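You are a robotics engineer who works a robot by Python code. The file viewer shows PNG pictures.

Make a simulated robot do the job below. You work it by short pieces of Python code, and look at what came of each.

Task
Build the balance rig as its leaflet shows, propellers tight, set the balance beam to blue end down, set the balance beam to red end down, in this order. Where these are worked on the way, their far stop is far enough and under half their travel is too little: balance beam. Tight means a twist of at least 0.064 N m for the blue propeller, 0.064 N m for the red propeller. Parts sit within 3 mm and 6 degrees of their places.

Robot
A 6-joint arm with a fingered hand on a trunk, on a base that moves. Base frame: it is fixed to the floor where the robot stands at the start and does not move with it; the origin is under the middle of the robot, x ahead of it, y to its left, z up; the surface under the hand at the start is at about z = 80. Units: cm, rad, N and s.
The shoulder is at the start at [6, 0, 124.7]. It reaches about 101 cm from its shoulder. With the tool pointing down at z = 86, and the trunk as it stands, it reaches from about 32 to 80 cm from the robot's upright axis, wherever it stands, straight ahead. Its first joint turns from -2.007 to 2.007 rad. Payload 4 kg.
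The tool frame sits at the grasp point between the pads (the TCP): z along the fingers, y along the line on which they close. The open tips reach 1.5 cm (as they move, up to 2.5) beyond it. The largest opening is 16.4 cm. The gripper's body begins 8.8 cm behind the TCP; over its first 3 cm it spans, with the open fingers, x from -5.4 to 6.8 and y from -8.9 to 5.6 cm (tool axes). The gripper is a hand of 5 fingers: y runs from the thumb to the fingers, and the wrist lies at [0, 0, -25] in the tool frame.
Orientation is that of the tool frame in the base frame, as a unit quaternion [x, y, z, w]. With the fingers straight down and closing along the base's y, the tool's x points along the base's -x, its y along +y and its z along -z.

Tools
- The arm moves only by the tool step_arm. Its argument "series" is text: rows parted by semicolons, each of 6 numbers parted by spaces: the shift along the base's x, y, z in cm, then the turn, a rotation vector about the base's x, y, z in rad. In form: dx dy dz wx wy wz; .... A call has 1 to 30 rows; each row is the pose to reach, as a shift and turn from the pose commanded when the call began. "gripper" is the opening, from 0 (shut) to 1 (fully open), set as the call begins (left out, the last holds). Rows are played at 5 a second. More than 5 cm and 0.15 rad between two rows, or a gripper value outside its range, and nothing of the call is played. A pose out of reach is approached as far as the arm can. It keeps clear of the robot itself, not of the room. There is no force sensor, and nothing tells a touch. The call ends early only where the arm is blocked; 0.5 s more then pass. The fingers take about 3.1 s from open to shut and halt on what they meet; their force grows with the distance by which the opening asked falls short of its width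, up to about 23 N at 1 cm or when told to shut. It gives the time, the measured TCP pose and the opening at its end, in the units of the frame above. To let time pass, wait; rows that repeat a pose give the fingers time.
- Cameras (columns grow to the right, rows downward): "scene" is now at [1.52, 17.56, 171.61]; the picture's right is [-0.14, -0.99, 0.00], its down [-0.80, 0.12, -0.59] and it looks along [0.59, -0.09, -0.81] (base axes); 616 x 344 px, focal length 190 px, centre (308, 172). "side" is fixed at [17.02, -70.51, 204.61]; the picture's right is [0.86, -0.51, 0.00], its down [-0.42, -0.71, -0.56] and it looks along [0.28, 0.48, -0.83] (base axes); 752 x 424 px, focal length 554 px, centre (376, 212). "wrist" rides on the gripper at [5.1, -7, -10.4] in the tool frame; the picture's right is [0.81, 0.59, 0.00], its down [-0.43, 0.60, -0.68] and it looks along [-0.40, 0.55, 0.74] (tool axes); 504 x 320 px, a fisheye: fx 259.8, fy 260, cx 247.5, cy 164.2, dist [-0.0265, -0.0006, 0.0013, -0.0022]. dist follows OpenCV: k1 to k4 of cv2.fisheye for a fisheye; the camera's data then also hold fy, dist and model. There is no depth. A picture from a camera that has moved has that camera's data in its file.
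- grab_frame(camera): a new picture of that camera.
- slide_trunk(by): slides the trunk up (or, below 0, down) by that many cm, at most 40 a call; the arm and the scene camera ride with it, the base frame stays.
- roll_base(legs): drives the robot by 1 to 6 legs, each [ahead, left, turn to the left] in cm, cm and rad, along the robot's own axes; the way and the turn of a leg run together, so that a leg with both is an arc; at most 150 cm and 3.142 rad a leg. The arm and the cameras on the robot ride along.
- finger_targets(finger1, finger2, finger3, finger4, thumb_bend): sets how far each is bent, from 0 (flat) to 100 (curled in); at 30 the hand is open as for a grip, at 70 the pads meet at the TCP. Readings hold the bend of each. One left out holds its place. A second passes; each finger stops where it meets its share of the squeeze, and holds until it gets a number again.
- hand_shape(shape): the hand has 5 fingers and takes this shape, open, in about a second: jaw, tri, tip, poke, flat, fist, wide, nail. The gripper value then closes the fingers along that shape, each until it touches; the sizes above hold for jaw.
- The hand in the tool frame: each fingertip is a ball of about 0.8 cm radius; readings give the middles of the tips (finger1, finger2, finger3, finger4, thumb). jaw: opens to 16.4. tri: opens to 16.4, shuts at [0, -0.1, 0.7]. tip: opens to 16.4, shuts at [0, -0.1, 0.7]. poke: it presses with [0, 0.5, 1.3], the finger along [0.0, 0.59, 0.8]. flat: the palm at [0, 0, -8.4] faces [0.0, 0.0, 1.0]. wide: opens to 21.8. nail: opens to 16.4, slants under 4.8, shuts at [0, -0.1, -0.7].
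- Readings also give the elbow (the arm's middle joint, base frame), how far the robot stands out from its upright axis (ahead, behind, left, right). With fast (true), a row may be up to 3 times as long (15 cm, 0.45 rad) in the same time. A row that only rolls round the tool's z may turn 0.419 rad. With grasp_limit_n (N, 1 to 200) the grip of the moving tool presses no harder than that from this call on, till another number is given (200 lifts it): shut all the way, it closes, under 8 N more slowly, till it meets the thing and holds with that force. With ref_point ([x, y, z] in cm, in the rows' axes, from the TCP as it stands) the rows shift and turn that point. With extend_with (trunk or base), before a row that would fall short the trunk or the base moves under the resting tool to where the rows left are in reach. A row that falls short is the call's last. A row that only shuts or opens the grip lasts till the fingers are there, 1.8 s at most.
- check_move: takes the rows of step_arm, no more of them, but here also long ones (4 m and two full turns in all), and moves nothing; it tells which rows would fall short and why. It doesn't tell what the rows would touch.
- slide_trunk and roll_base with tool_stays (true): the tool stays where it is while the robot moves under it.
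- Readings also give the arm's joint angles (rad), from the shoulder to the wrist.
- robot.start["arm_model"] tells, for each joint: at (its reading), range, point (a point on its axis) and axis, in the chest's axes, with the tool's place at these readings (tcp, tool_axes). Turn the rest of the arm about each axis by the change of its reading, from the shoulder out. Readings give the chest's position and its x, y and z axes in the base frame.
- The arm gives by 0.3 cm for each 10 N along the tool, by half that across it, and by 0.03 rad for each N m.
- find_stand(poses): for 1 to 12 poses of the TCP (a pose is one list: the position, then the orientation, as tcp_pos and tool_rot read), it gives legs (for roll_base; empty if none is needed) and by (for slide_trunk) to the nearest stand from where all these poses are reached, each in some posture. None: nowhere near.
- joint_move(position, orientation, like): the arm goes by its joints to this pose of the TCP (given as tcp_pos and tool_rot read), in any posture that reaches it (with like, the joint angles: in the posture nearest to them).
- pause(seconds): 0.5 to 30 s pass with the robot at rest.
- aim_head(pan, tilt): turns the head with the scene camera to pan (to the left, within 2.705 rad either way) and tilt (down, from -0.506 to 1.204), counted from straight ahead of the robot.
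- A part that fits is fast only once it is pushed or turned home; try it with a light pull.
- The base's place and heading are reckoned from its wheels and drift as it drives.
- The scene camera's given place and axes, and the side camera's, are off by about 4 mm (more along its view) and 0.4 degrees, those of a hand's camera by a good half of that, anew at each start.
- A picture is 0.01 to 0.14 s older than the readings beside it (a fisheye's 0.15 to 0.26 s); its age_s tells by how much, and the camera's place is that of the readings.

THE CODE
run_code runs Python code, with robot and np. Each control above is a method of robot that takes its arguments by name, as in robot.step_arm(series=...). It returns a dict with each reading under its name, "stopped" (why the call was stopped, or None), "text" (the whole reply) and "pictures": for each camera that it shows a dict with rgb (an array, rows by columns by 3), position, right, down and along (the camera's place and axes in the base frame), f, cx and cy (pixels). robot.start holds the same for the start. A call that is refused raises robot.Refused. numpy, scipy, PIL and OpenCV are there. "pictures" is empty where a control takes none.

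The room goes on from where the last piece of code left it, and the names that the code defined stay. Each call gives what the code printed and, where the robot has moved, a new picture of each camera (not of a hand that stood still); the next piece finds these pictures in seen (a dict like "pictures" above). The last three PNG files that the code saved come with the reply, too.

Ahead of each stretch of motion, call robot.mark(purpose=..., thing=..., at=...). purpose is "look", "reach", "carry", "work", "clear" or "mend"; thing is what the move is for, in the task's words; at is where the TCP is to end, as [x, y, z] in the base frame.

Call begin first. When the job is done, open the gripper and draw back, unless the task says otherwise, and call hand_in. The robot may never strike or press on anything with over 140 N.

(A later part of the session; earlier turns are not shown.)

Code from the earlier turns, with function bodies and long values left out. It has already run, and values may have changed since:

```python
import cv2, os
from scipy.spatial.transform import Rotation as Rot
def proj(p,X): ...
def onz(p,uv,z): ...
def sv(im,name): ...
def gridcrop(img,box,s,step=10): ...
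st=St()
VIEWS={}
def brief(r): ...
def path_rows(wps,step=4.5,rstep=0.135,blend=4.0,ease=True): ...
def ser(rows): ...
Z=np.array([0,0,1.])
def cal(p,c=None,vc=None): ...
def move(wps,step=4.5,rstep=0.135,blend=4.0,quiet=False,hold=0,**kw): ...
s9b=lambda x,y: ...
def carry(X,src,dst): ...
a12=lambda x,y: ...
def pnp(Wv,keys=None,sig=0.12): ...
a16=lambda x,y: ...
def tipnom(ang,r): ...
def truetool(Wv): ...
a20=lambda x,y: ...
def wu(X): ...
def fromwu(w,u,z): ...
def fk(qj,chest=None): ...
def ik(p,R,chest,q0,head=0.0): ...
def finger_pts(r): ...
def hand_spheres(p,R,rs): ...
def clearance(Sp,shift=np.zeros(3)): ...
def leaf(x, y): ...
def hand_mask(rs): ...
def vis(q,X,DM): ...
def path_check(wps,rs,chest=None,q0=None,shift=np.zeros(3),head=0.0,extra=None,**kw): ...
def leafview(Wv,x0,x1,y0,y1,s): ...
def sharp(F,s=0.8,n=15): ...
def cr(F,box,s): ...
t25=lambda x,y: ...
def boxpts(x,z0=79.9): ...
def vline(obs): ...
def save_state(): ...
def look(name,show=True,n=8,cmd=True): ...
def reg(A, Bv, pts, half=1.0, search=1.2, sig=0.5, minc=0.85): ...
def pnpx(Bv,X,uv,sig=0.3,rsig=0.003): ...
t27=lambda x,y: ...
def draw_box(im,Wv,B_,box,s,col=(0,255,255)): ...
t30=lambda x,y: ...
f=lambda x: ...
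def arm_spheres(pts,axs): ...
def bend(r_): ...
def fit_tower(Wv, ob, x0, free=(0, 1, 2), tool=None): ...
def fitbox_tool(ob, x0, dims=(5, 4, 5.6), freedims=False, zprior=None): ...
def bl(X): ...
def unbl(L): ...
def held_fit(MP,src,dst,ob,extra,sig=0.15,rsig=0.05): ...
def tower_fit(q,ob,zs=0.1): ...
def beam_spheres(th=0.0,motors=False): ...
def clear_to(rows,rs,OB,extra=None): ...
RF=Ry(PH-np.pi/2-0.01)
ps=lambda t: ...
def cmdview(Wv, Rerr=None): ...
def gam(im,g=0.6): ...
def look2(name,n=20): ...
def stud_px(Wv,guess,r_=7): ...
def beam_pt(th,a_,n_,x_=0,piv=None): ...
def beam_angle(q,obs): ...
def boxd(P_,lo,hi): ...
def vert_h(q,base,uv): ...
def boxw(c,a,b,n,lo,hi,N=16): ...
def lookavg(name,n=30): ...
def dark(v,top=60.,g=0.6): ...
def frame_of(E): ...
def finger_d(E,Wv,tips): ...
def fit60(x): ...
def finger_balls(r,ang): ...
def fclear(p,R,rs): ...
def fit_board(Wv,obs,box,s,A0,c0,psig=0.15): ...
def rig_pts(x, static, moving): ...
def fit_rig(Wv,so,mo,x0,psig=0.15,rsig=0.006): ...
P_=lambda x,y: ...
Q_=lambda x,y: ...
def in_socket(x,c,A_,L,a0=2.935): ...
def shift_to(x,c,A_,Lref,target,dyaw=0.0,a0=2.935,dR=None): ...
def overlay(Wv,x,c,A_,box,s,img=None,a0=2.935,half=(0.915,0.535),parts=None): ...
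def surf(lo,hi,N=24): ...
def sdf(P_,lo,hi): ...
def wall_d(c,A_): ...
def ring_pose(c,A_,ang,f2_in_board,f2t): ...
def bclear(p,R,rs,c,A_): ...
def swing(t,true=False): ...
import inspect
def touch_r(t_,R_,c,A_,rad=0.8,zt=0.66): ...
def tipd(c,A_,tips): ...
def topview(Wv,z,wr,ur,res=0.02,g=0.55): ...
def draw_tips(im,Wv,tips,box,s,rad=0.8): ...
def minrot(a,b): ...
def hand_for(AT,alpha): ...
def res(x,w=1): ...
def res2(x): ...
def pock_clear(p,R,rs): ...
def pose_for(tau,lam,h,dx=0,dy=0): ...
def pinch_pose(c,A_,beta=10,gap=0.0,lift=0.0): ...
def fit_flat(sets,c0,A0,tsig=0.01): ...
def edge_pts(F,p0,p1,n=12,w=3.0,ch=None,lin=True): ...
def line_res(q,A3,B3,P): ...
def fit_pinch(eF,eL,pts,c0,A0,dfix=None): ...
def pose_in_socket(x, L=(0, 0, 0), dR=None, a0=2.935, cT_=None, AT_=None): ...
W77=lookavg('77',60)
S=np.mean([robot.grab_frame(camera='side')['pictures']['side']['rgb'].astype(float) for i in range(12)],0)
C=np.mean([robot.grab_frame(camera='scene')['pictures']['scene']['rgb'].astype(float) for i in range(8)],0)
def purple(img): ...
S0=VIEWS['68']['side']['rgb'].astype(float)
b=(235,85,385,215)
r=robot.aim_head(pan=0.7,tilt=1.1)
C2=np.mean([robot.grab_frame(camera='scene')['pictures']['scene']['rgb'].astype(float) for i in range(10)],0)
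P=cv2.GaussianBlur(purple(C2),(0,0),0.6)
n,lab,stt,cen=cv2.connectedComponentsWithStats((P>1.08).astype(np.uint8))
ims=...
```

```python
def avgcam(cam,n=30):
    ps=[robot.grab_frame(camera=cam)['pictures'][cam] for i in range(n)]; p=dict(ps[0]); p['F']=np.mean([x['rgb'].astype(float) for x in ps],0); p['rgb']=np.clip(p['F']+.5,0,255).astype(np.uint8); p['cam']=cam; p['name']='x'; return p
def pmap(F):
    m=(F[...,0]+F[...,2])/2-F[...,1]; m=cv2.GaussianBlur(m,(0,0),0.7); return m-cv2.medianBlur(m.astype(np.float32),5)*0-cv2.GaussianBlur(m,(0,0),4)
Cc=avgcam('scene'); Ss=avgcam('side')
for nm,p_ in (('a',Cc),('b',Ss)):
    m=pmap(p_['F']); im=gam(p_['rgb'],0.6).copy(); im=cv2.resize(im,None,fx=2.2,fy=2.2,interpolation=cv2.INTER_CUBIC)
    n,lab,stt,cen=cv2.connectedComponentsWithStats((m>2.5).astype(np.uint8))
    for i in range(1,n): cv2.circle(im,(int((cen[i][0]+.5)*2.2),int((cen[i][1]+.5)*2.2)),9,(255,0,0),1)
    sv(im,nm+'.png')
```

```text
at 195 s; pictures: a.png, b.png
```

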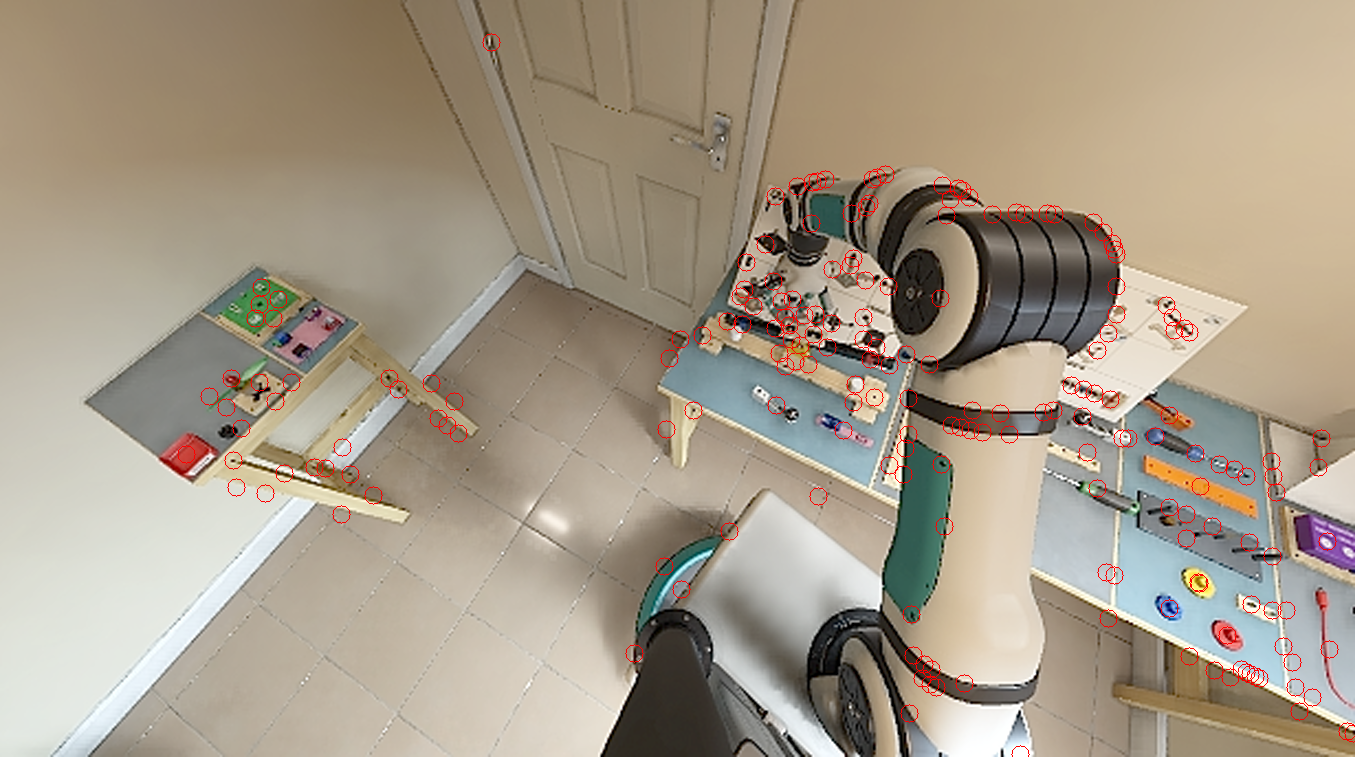

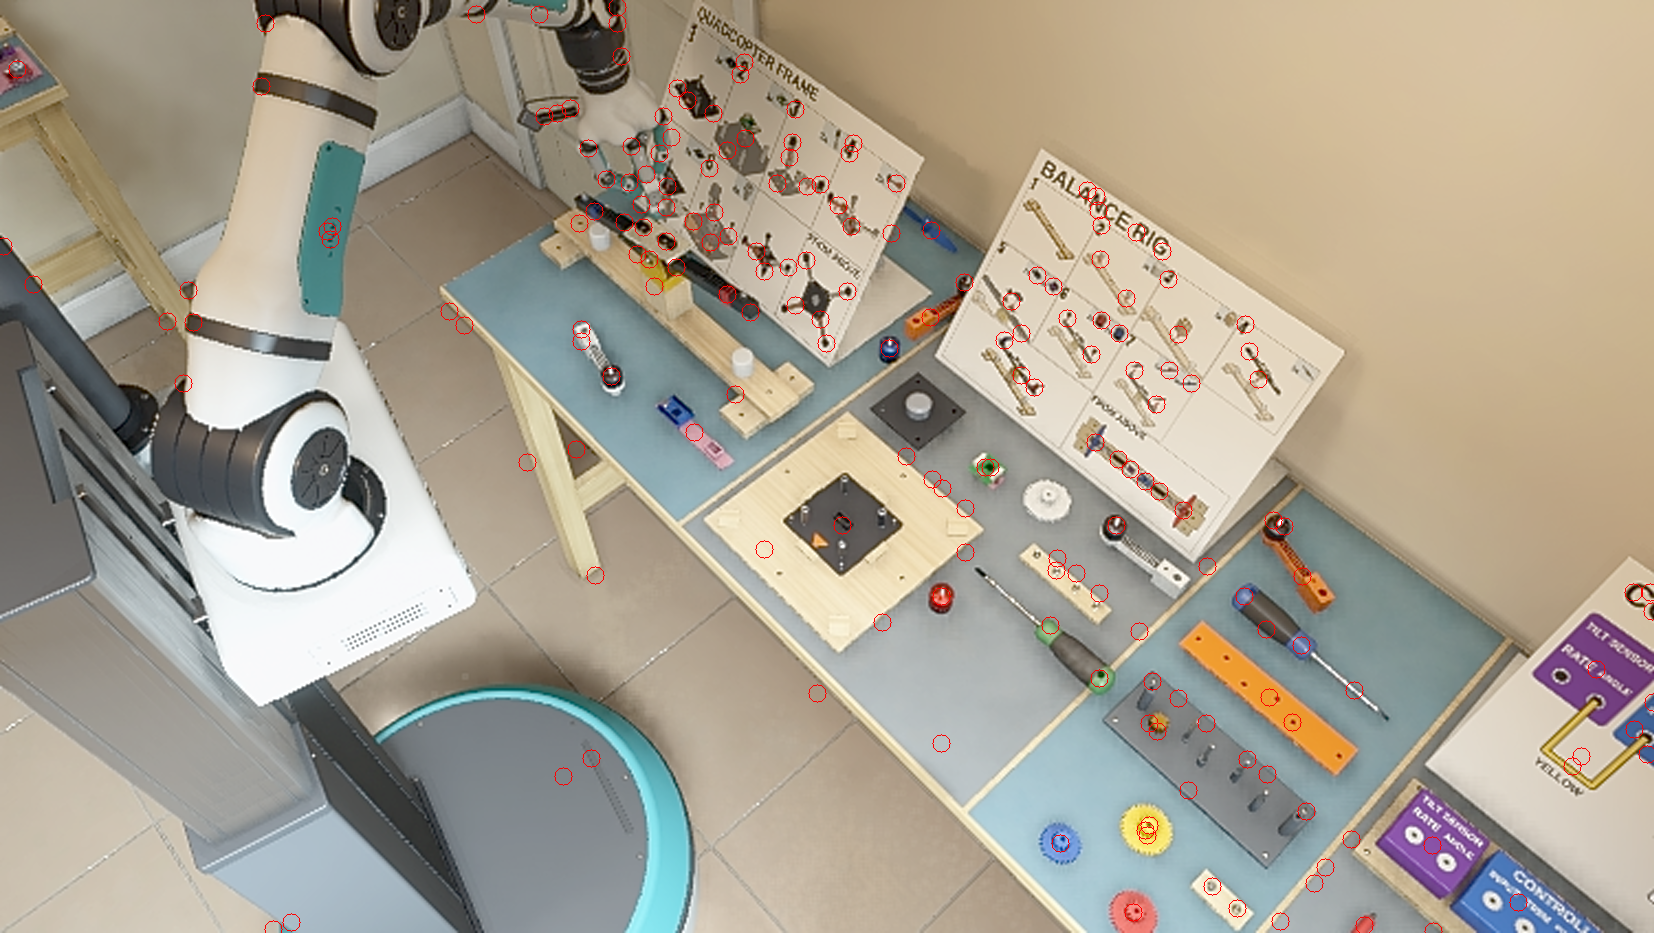

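```python
R=Rot.from_rotvec(Z*-1.75)*RF; p=fromwu(62.5,27,104)
path_check([(p,R)],[7]*5); print(clear_to(path_rows([(p,R)]),[7]*5,beam_spheres(-0.165)))
robot.mark(purpose='look',thing='purple board',at=[float(v) for v in p])
r=move([(p,R)],gripper=0.8,hold=1)
W78=lookavg('78',12)
sv(cv2.resize(gam(W78['rgb'],0.5),None,fx=2.7,fy=2.7,interpolation=cv2.INTER_CUBIC),'a.png')
```

```text
15 rows; ik ok True hand {'wall': 29.4, 'table': 18.0, 'quad': 10.4, 'rig': 35.6} arm {'wall': 33.0, 'table': 41.0, 'quad': 25.8, 'rig': 47.5} 
  q end [-0.668  0.755  0.     1.391  0.     0.998  2.216] qmin [-0.712  0.755  0.     1.376 -0.178  0.954  0.638] qmax [-0.668  0.792  0.     1.446  0.     1.025  2.216]
[4.1 4.5 5.  5.5 6.1 5.8 5.7 5.6 5.7 5.9 6.1 6.5 6.9 7.3 7.5]
t 198.4 tcp [55.04, 39.63, 104.05] rot [1.0, 0.015, 0.002, 0.002] open 12.75 stopped None
  err [-0.419  0.139  0.05 ] rot err(mrad) [-3.956 -4.043  8.201] joints [-0.675, 0.735, 0.0, 1.417, -0.005, 0.988, 2.218]
  bend [38.0, 38.0, 38.0, 38.0, 39.0] tips [[7.0, -2.17, 0.67], [4.29, 5.91, 0.63], [-4.36, 5.83, 0.71], [-6.89, -2.19, 0.74], [0.02, -7.4, 0.69]]
camtool err [-0.389  0.191  0.16 ] [-3.718 -5.203  7.549]
at 198 s; pictures: scene, wrist, side, a.png
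```

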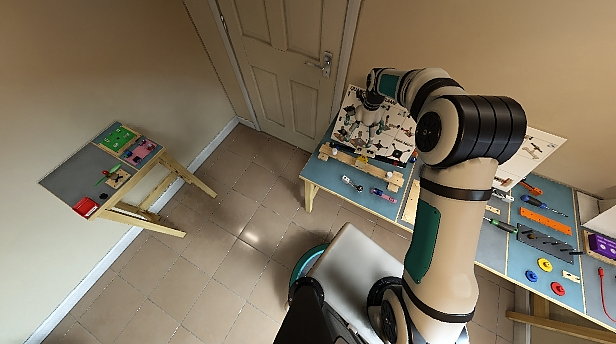

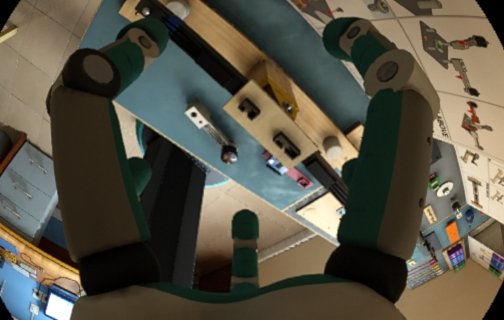

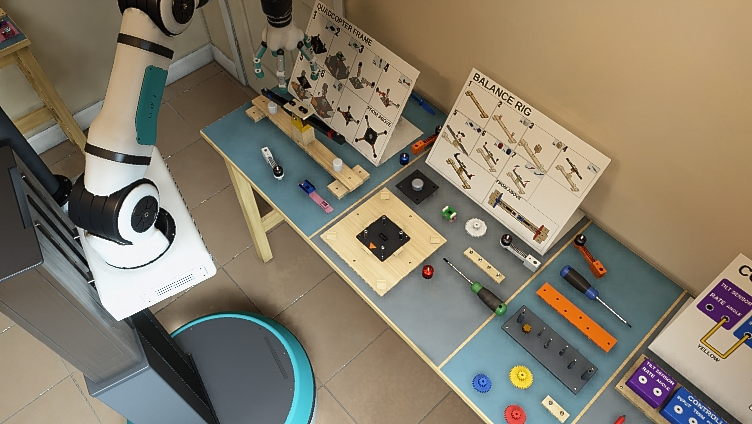

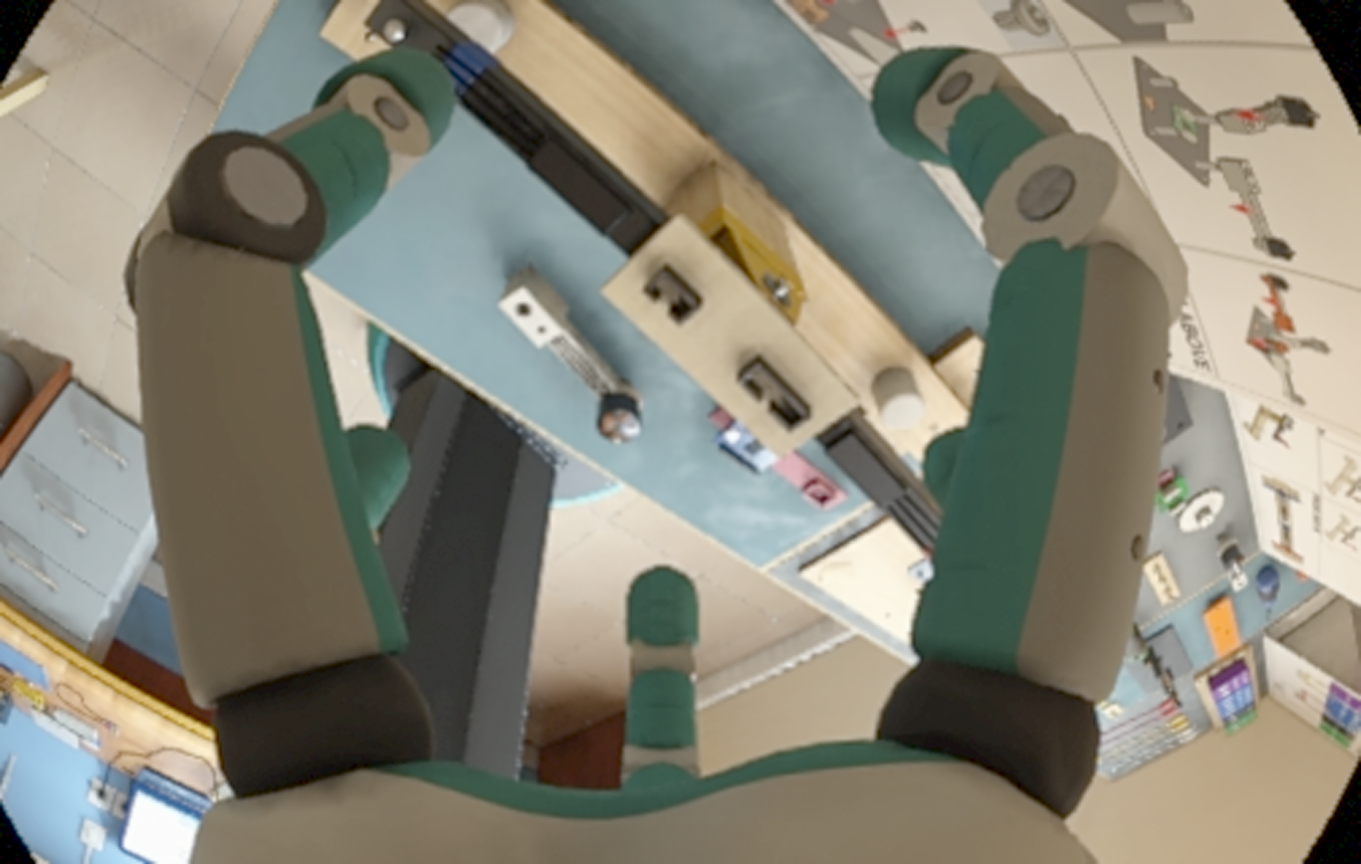

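```python
R=Rot.from_rotvec(Z*-1.55)*RF; p=fromwu(34,31,98)
wps=[(fromwu(50,29,103),None),(p,R)]
path_check(wps,[7.4]*5); print(clear_to(path_rows(wps),[7.4]*5,beam_spheres(-0.165)))
print(robot.check_move(series=ser(path_rows(wps)))['text'][:200])
robot.mark(purpose='look',thing='purple board',at=[float(v) for v in p])
r=move(wps,hold=1)
W79=lookavg('79',12)
sv(cv2.resize(gam(W79['rgb'],0.5),None,fx=2.7,fy=2.7,interpolation=cv2.INTER_CUBIC),'a.png')
P=cv2.GaussianBlur(purple(W79['F']),(0,0),0.6); n,lab,stt,cen=cv2.connectedComponentsWithStats((P>1.05).astype(np.uint8)); print([(np.round(cen[i]).tolist(),int(stt[i,4]),round(float(P[lab==i].max()),2)) for i in range(1,n)][:30])
```

```text
8 rows; ik ok True hand {'wall': 31.7, 'table': 16.5, 'quad': 12.5, 'rig': 38.1} arm {'wall': 35.4, 'table': 39.0, 'quad': 28.4, 'rig': 49.2} 
  q end [-1.059  0.416  0.     2.171  0.001  0.556  2.406] qmin [-1.059  0.416  0.     1.477  0.     0.556  2.238] qmax [-0.69   0.708  0.     2.171  0.001  0.958  2.406]
[ 7.2  6.5  7.7  8.7 10.3 13.1 16.5 18.2]
every row is in reach
fingertips at the last pose, as now bent (base frame): [[32.6, 41.2, 97.4], [31.8, 32.7, 97.4], [23.5, 30.8, 97.4], [19.1, 38.1, 97.3], [24.6, 44.7, 97.4]]
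t 201.1 tcp [26.36, 37.55, 97.99] rot [0.993, 0.117, 0.001, 0.003] open 12.76 stopped None
  err [-0.393  0.117 -0.01 ] rot err(mrad) [-5.743 -2.652 12.772] joints [-1.072, 0.412, 0.0, 2.175, -0.009, 0.557, 2.416]
  bend [38.0, 38.0, 38.0, 38.0, 39.0] tips [[7.0, -2.17, 0.67], [4.29, 5.91, 0.63], [-4.36, 5.83, 0.71], [-6.89, -2.19, 0.74], [0.02, -7.4, 0.69]]
camtool err [-0.559  0.103  0.044] [-6.685 -2.603 12.07 ]
[([0.0, 240.0], 2, 1.11), ([467.0, 262.0], 122, 2.21), ([502.0, 268.0], 21, 1.68), ([417.0, 272.0], 7, 1.21)]
at 201 s; pictures: scene, wrist, side, a.png
```

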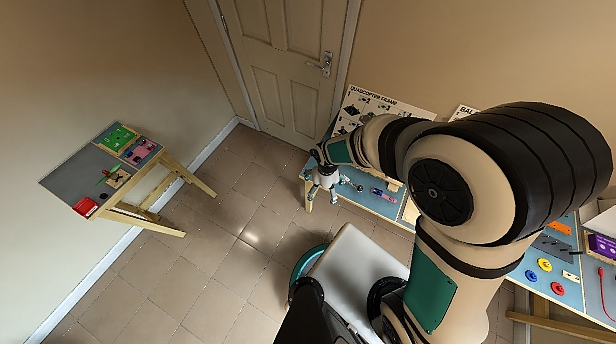

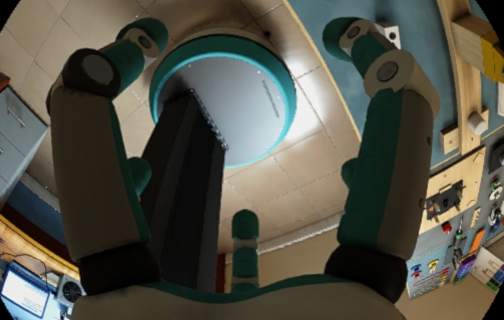

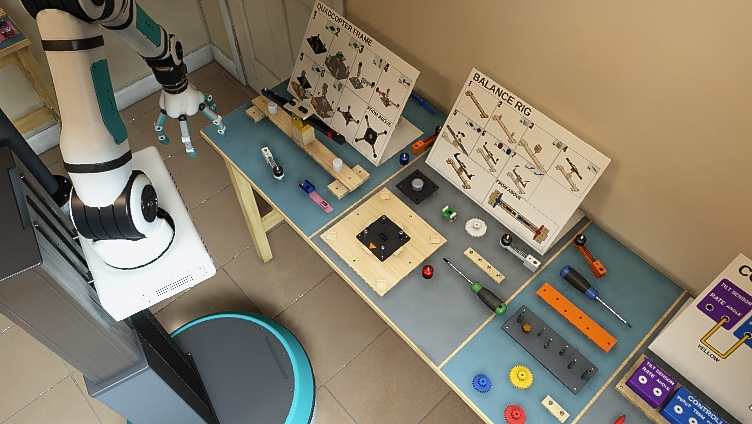

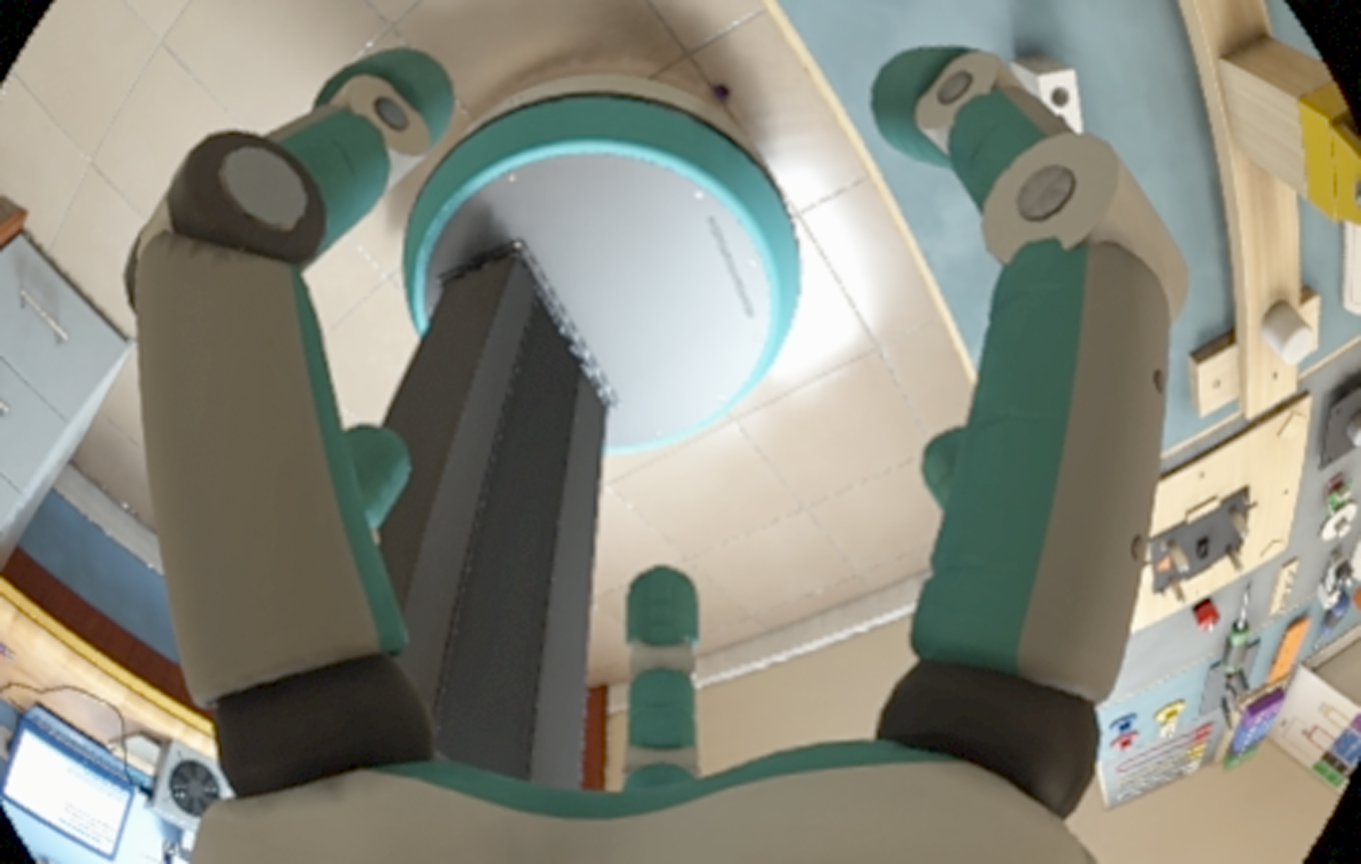

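```python
sv(gridcrop(gam(W79['rgb'],0.5),(240,10,300,60),18,10),'a.png')
PF=onz(cal(W79),np.array([[266.6,33.6]]),0.7); print(PF, wu(np.ravel(PF)))
PF=np.ravel(PF)
print(robot.start['arm_model']); print(st.last['text'])
for R in [RF,Rot.from_rotvec(Z*1.0)*RF]:
    r=robot.find_stand(poses=[[*map(float,PF+[0,0,1]),*map(float,R.as_quat())],[*map(float,PF+[0,0,10]),*map(float,R.as_quat())]]); print(r['text'])
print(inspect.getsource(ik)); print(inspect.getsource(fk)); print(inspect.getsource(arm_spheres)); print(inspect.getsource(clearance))
```

```text
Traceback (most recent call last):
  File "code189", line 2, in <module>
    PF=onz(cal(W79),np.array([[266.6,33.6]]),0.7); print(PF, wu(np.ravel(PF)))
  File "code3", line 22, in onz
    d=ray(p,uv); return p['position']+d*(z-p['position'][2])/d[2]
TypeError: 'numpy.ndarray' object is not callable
at 201 s; pictures: a.png
```

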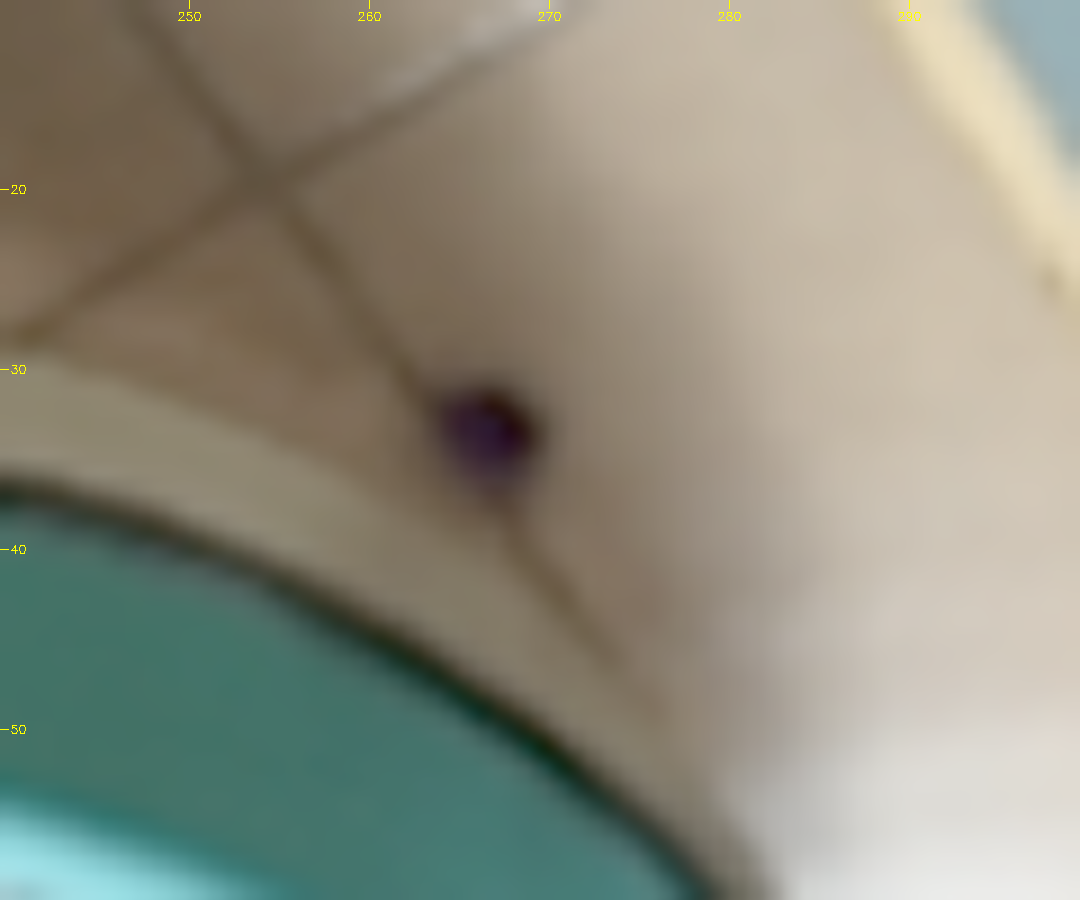

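```python
def ray(p,uv):
    uv=np.array(uv,float).ravel(); x=(uv[0]-p['cx'])/p['f']; y=(uv[1]-p['cy'])/p.get('fy',p['f'])
    if p.get('dist') is not None and 'fish' in str(p.get('model','')):
        k=p['dist']; td=np.hypot(x,y); th=td
        for i in range(20): th=td/(1+k[0]*th**2+k[1]*th**4+k[2]*th**6+k[3]*th**8)
        s_=np.sin(th)/max(td,1e-12); d=np.array([x*s_,y*s_,np.cos(th)])
    else: d=np.array([x,y,1.]); d/=np.linalg.norm(d)
    return d[0]*np.array(p['right'])+d[1]*np.array(p['down'])+d[2]*np.array(p['along'])
for qq,uv in [(cal(W79),(266.6,33.6)),(cal(W79),(30,250)),(cal(VIEWS['79']['side']),(100,50))]:
    print(proj(qq,(qq['position']+50*ray(qq,uv))[None]),uv)
PF=onz(cal(W79),(266.6,33.6),0.7); print(PF, wu(PF))
print(robot.start['arm_model']); print(st.last['text'])
for R in [RF,Rot.from_rotvec(Z*1.0)*RF]:
    r=robot.find_stand(poses=[[*map(float,PF+[0,0,1]),*map(float,R.as_quat())],[*map(float,PF+[0,0,10]),*map(float,R.as_quat())]]); print(r['text'])
```

```text
[[266.6  33.6]] (266.6, 33.6)
[[ 30. 250.]] (30, 250)
[[100.  50.]] (100, 50)
[27.549 17.655  0.7  ] [30.636 11.494  0.7  ]
{'at': [0.29828, 0.18954, 0.0, 1.9813, -0.00017, 0.97075, -1.86907], 'range': [[-1.95477, 1.95477], [-0.31416, 2.70526], [0.0, 0.0], [0.03491, 2.56563], [-2.86234, 2.86234], [-1.41372, 1.41372], [-3.00197, 3.00197]], 'point': [[5.88, -0.05, -9.96], [5.87, -0.05, 0.04], [7.76, -0.64, 10.43], [15.84, -3.14, 33.96], [28.15, -6.93, 29.88], [49.86, -13.59, 14.38], [49.86, -13.59, 7.38]], 'axis': [[0.0011, 0.0004, -1.0], [0.2939, 0.9558, 0.0007], [0.0, 0.0, 0.0], [0.2939, 0.9558, 0.0007], [0.7895, -0.2423, -0.5639], [0.2938, 0.9559, 0.0006], [0.0011, 0.0003, -1.0]], 'slides': [False, False, False, False, False, False, False], 'tcp': [49.88, -13.58, -10.62], 'tool_axes': [[-1.0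, 0.0, -0.0011], [0.0, 1.0, 0.0003], [0.0011, 0.0003, -1.0]]}
time: 201.1
tcp_pos: [26.36, 37.55, 97.99]
tool_rot: [0.993, 0.117, 0.001, 0.003]
opening: 12.76
shape: jaw
bend: [38.0, 38.0, 38.0, 38.0, 39.0]
fingertips: [[7.0, -2.17, 0.67], [4.29, 5.91, 0.63], [-4.36, 5.83, 0.71], [-6.89, -2.19, 0.74], [0.02, -7.4, 0.69]]
joint angles: [-1.072, 0.412, 0.0, 2.175, -0.009, 0.557, 2.416]
elbow: [14.54, 15.72, 155.57]
joints allow a turn about the tool's z of: [0.524, -5.411]
trunk travel left (down, up): [-77.5, 21.5]
robot x, y, heading: [-0.16, 0.64, 0.001]
stands out: [34.6, 30.9, 48.1, 30.8]
chest position: [0.08, 0.57, 124.66]
chest axes: [[1.0, 0.0006, -0.0005], [-0.0006, 1.0, -0.0023], [0.0005, 0.0023, 1.0]]
head pan, tilt: [0.702, 1.1]
legs: [[-7.5, -7.5, 0.0]]
by: -50.0
legs: [[-7.5, -7.5, 0.0]]
by: -50.0
at 201 s; pictures: scene, wrist, side
```

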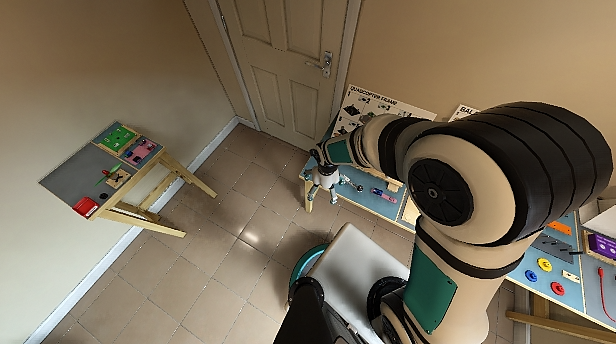

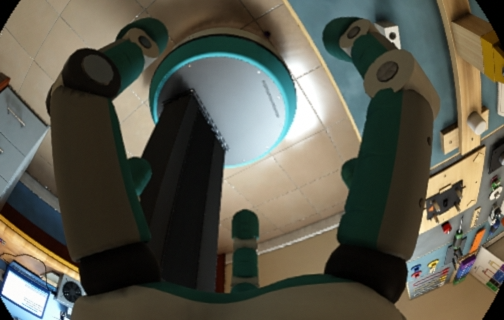

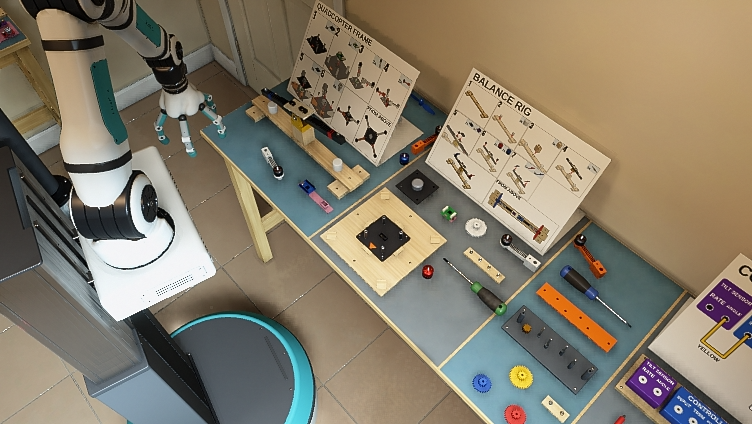

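```python
q=cal(W79)
for nm,uv in [('cabinet corner',(135/2.7,345/2.7)),('cabinet far',(25/2.7,230/2.7)),('skirting',(80/2.7,480/2.7)),('base rim',(700/2.7,98/2.7)),('base rim2',(560/2.7,78/2.7))]:
    X=onz(q,uv,0.0 if 'rim' not in nm else 3); print(nm,X.round(0),np.hypot(X[0],X[1]-0.6).round(1))
def floormap(p_,xr=(-130,80),yr=(-110,110),res=0.25,g=0.6):
    xs=np.arange(xr[1],xr[0],-res); ys=np.arange(yr[1],yr[0],-res); X=np.zeros((len(xs),len(ys),3)); X[...,0]=xs[:,None]; X[...,1]=ys[None,:]
    q=cal(p_); uv=proj(q,X.reshape(-1,3)); front=((X.reshape(-1,3)-q['position'])@np.array(q['along']))>0; uv[~front]=-10; uv=uv.reshape(len(xs),len(ys),2).astype(np.float32)
    im=cv2.remap(gam(p_['rgb'],g),uv[...,0],uv[...,1],cv2.INTER_LINEAR).copy()
    f=lambda x,y:(int((yr[1]-y)/res),int((xr[1]-x)/res))
    cv2.circle(im,f(0,0.6),int(31/res),(255,0,0),1); cv2.circle(im,f(-22,-10),int(31/res),(0,255,0),1); cv2.circle(im,f(*PF[:2]),5,(255,0,255),1); return im
sv(np.hstack([floormap(W79),floormap(VIEWS['79']['side'])]),'a.png'); sv(np.hstack([floormap(VIEWS['79']['scene']),floormap(VIEWS['77']['scene'])]),'b.png')
for dz in (-60,-70,-75):
  for base in ([-20,-8],[-25,-10]):
    ch=np.array([base[0],base[1]+0.6,124.66+dz])
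    for zz in (2,15):
        qj,ok,pts,axs=ik(np.r_[PF[:2],zz],RF,ch,[-0.5,1,0,1.6,0,0.6,0.3]); print(dz,base,zz,ok,qj.round(2),'elbow',wu(pts[3]).round(0))
```

```text
cabinet corner [-111.   29.    0.] 114.7
cabinet far [-120.   71.    0.] 139.0
skirting [-183.    8.    0.] 182.7
base rim [24. 18.  3.] 30.1
base rim2 [ 6. 30.  3.] 29.8
-60 [-20, -8] 2 True [-0.54  1.44  0.    1.47  0.    0.23  0.34] elbow [18.  7. 65.]
-60 [-20, -8] 15 True [-0.54  1.09  0.    1.75  0.    0.3   0.34] elbow [16.  6. 78.]
-60 [-25, -10] 2 True [-0.53  1.51  0.    1.26  0.    0.38  0.32] elbow [13.  6. 63.]
-60 [-25, -10] 15 True [-0.53  1.16  0.    1.56  0.    0.42  0.32] elbow [12.  5. 75.]
-70 [-20, -8] 2 True [-0.54  1.17  0.    1.7   0.    0.27  0.34] elbow [17.  7. 65.]
-70 [-20, -8] 15 True [-0.54  0.84  0.    1.89  0.    0.41  0.34] elbow [12.  5. 75.]
-70 [-25, -10] 2 True [-0.53  1.24  0.    1.51  0.    0.4   0.32] elbow [12.  5. 63.]
-70 [-25, -10] 15 True [-0.53  0.92  0.    1.7   0.    0.52  0.32] elbow [ 8.  4. 73.]
-75 [-20, -8] 2 True [-0.54  1.04  0.    1.79  0.    0.32  0.34] elbow [15.  6. 64.]
-75 [-20, -8] 15 True [-0.54  0.72  0.    1.93  0.    0.49  0.34] elbow [ 9.  4. 74.]
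-75 [-25, -10] 2 True [-0.53  1.11  0.    1.6   0.    0.44  0.32] elbow [11.  5. 62.]
-75 [-25, -10] 15 True [-0.53  0.81  0.    1.74  0.    0.59  0.32] elbow [ 6.  3. 71.]
at 201 s; pictures: a.png, b.png
```

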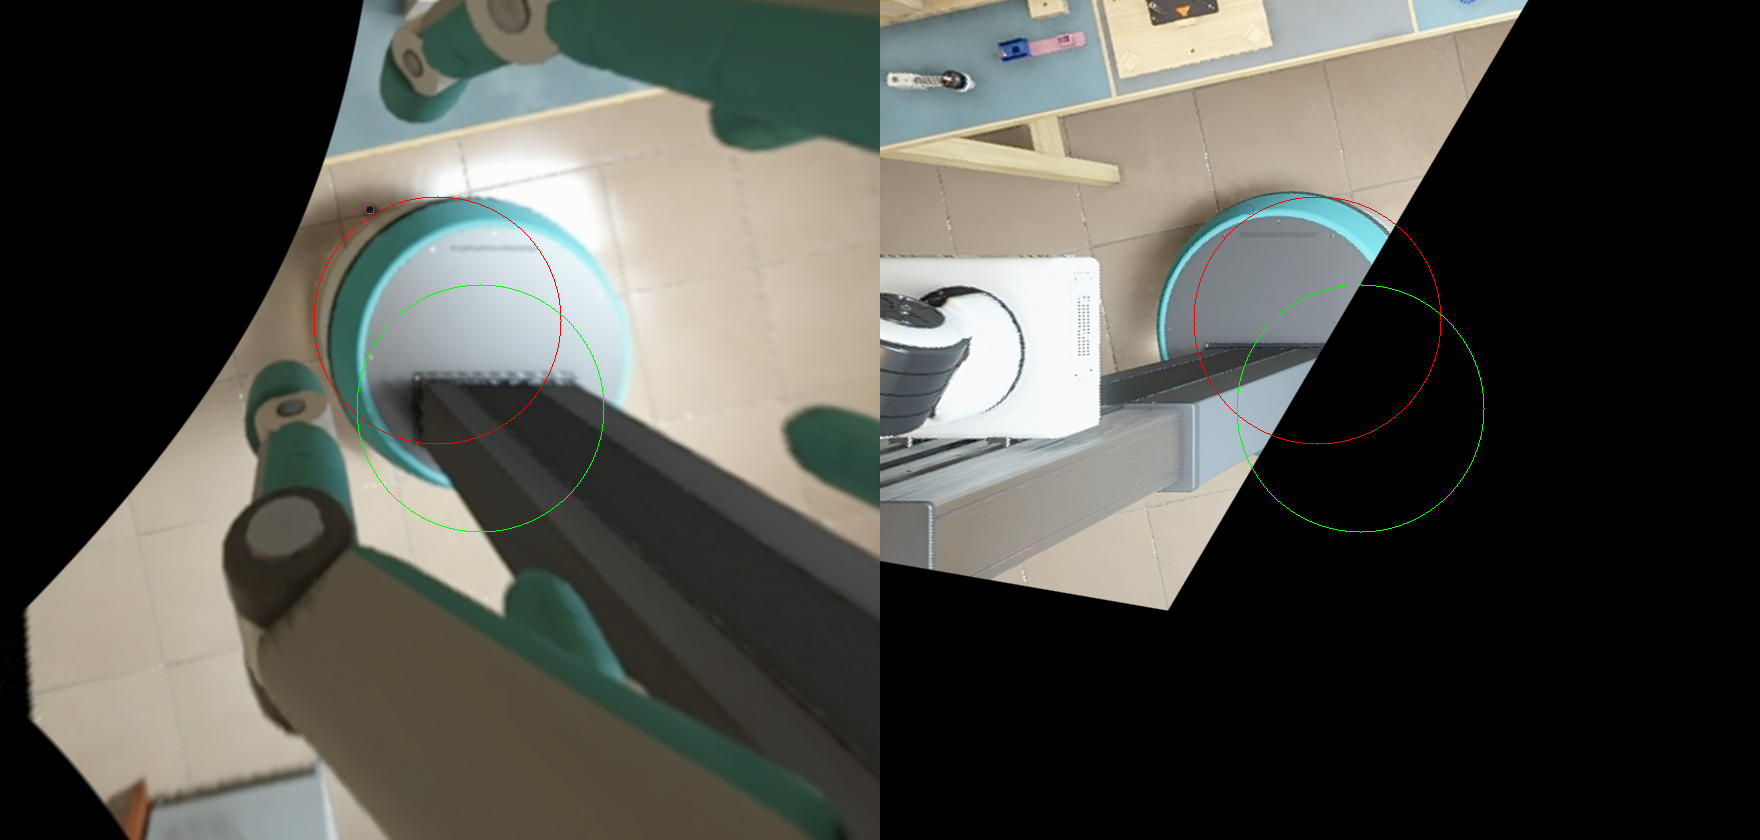

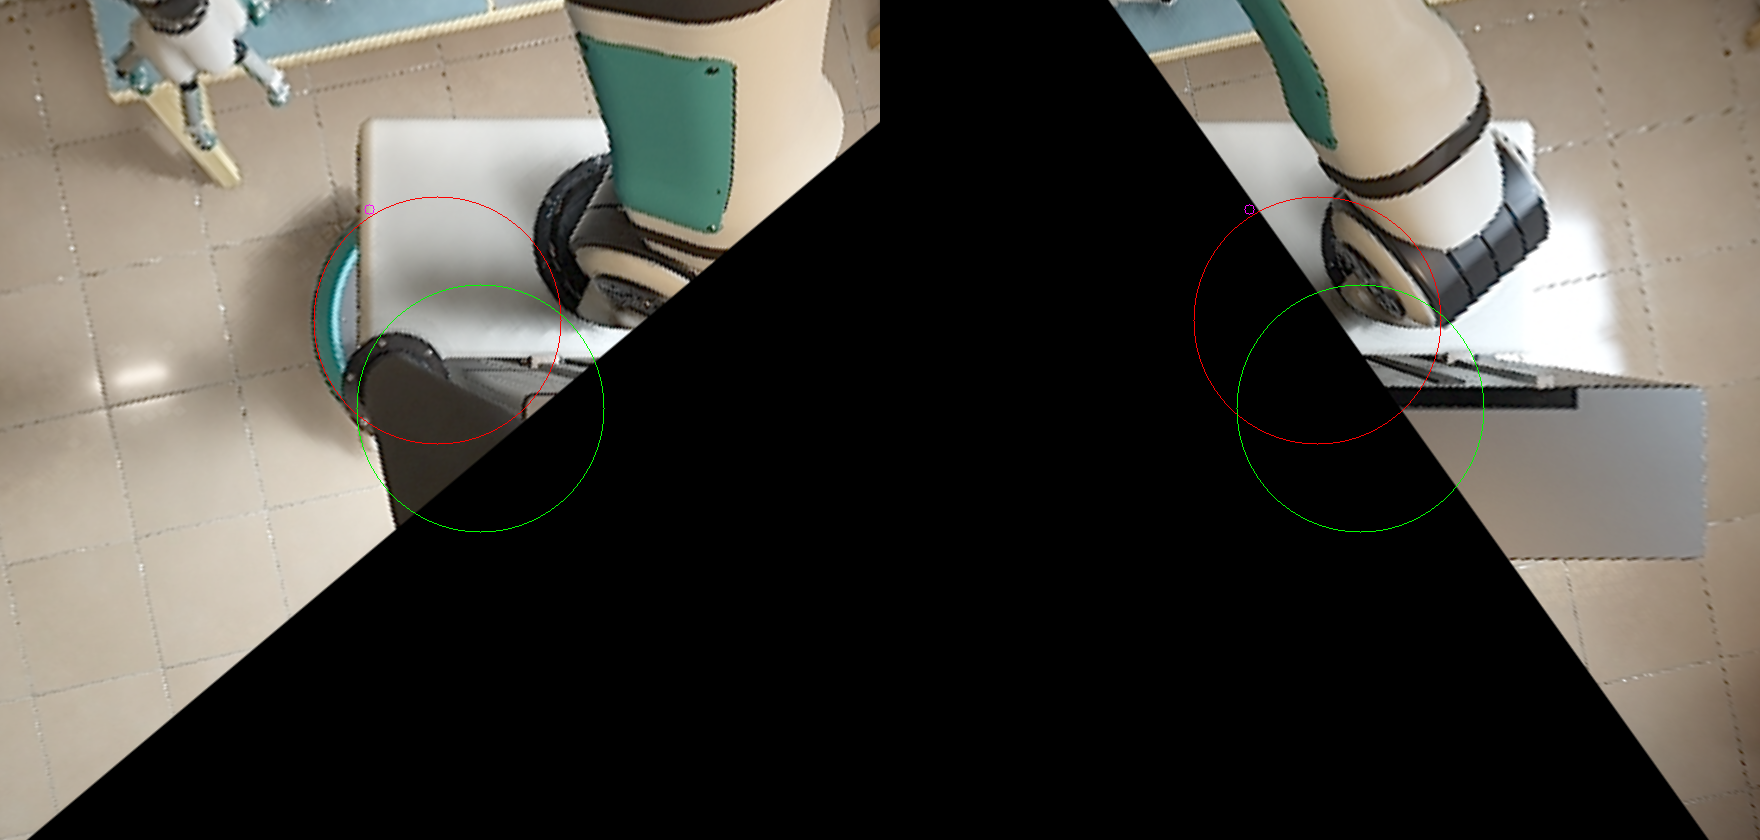

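```python
def sync(r):
    d=np.array(r['tcp_pos'])-np.array(st.last['tcp_pos']); dR=Rot.from_quat(r['tool_rot'])*Rot.from_quat(st.last['tool_rot']).inv()
    st.p=st.p+d; st.last=r; print('shift',d,'turn',dR.as_rotvec().round(4),r['robot x, y, heading'],r['chest position'],r['stopped'])
robot.mark(purpose='mend',thing='purple board',at=[float(v) for v in st.p+[-24,0,-65]])
r=robot.roll_base(legs=[[-24,0,0]]); sync(r)
r=robot.slide_trunk(by=-40); sync(r)
r=robot.slide_trunk(by=-25); sync(r); brief(r)
```

```text
shift [-23.79  -0.17   0.03] turn [ 0.002 -0.002 -0.004] [-24.09, 0.01, -0.004] [-24.09, 0.57, 124.55] None
shift [  0.11  -0.07 -39.85] turn [0. 0. 0.] [-24.1, -0.0, -0.004] [-23.94, 0.55, 84.84] None
shift [ -0.16   0.07 -25.07] turn [0. 0. 0.] [-24.1, -0.0, -0.004] [-23.91, 0.48, 59.67] None
t 212.1 tcp [2.52, 37.38, 33.1] rot [0.993, 0.115, 0.002, 0.002] open 12.76 stopped None
  err [-0.393  0.117 -0.01 ] rot err(mrad) [-3.534 -4.42   8.798] joints [-1.072, 0.408, 0.0, 2.178, -0.009, 0.553, 2.417]
  bend [38.0, 38.0, 38.0, 38.0, 39.0] tips [[7.0, -2.17, 0.67], [4.29, 5.91, 0.63], [-4.36, 5.83, 0.71], [-6.89, -2.19, 0.74], [0.02, -7.4, 0.69]]
at 212 s; pictures: scene, wrist, side
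```

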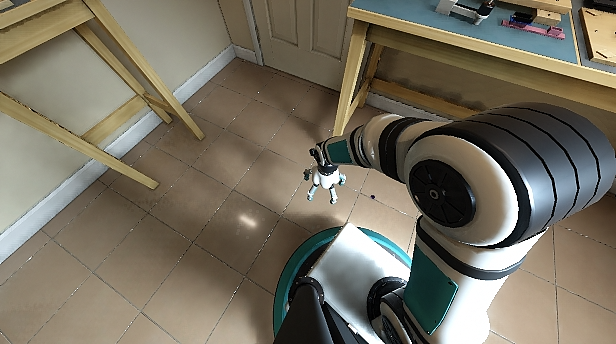

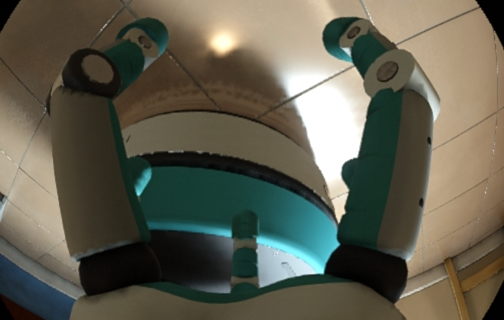

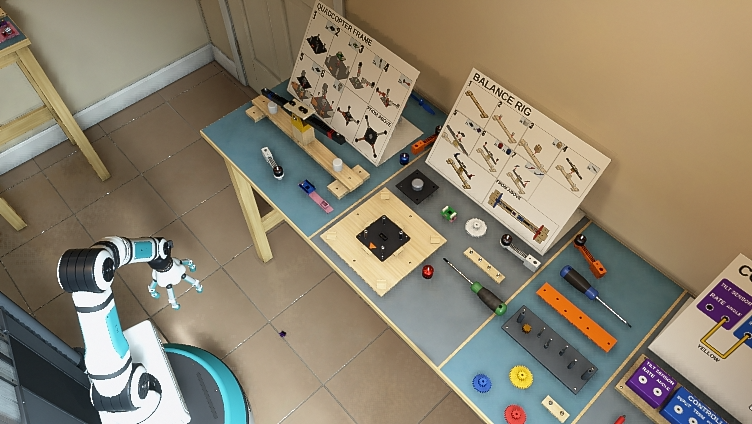

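```python
Ss=avgcam('side',20); Cc=avgcam('scene',10)
print(onz(cal(Ss),(282.7,333.3),0.7),onz(cal(Cc),(372.5,196.5),0.7))
R=Rot.from_rotvec(Z*-0.7)*RF; p=np.r_[PF[:2],6.5]
wps=[(np.array([20,25,22.]),None),(p,R)]; wps[0]=(wps[0][0],Rot.from_rotvec(0.55*(R*st.R.inv()).as_rotvec())*st.R)
print(robot.check_move(series=ser(path_rows(wps)))['text'][:200])
robot.mark(purpose='mend',thing='purple board',at=[float(v) for v in p])
r=move(wps,hold=2,gripper=0.45)
W80=lookavg('80',40); uv=proj(cal(W80),PF)[0]; print(uv)
bF=(int(uv[0])-35,int(uv[1])-35,int(uv[0])+35,int(uv[1])+35); bF=(bF[0],max(bF[1],0),bF[2],bF[3])
sv(gridcrop(gam(W80['rgb'],0.45),bF,14,5),'a.png'); sv(gridcrop(gam(Ss['rgb'],0.5),(268,320,298,348),20,5),'b.png')
```

```text
[27.858 17.472  0.7  ] [27.568 17.426  0.7  ]
every row is in reach
fingertips at the last pose, as now bent (base frame): [[28.5, 25.0, 5.7], [34.4, 18.8, 5.8], [30.4, 11.2, 5.7], [22.0, 12.7, 5.7], [20.7, 21.3, 5.7]]
t 215.6 tcp [27.18, 17.86, 6.5] rot [0.858, 0.514, 0.001, 0.0] open 7.31 stopped None
  err [-0.369  0.205  0.   ] rot err(mrad) [ 1.021 -1.719  7.671] joints [-0.375, 1.176, 0.0, 1.705, -0.003, 0.255, 0.867]
  bend [52.0, 52.0, 52.0, 52.0, 52.0] tips [[4.26, -1.37, 0.67], [2.62, 3.65, 0.63], [-2.6, 3.59, 0.76], [-4.29, -1.4, 0.69], [-0.07, -4.48, 0.59]]
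camtool err [-0.331  0.053 -0.094] [ 0.188 -4.616  7.561]
[244.614  97.068]
at 216 s; pictures: scene, wrist, side, a.png, b.png
```

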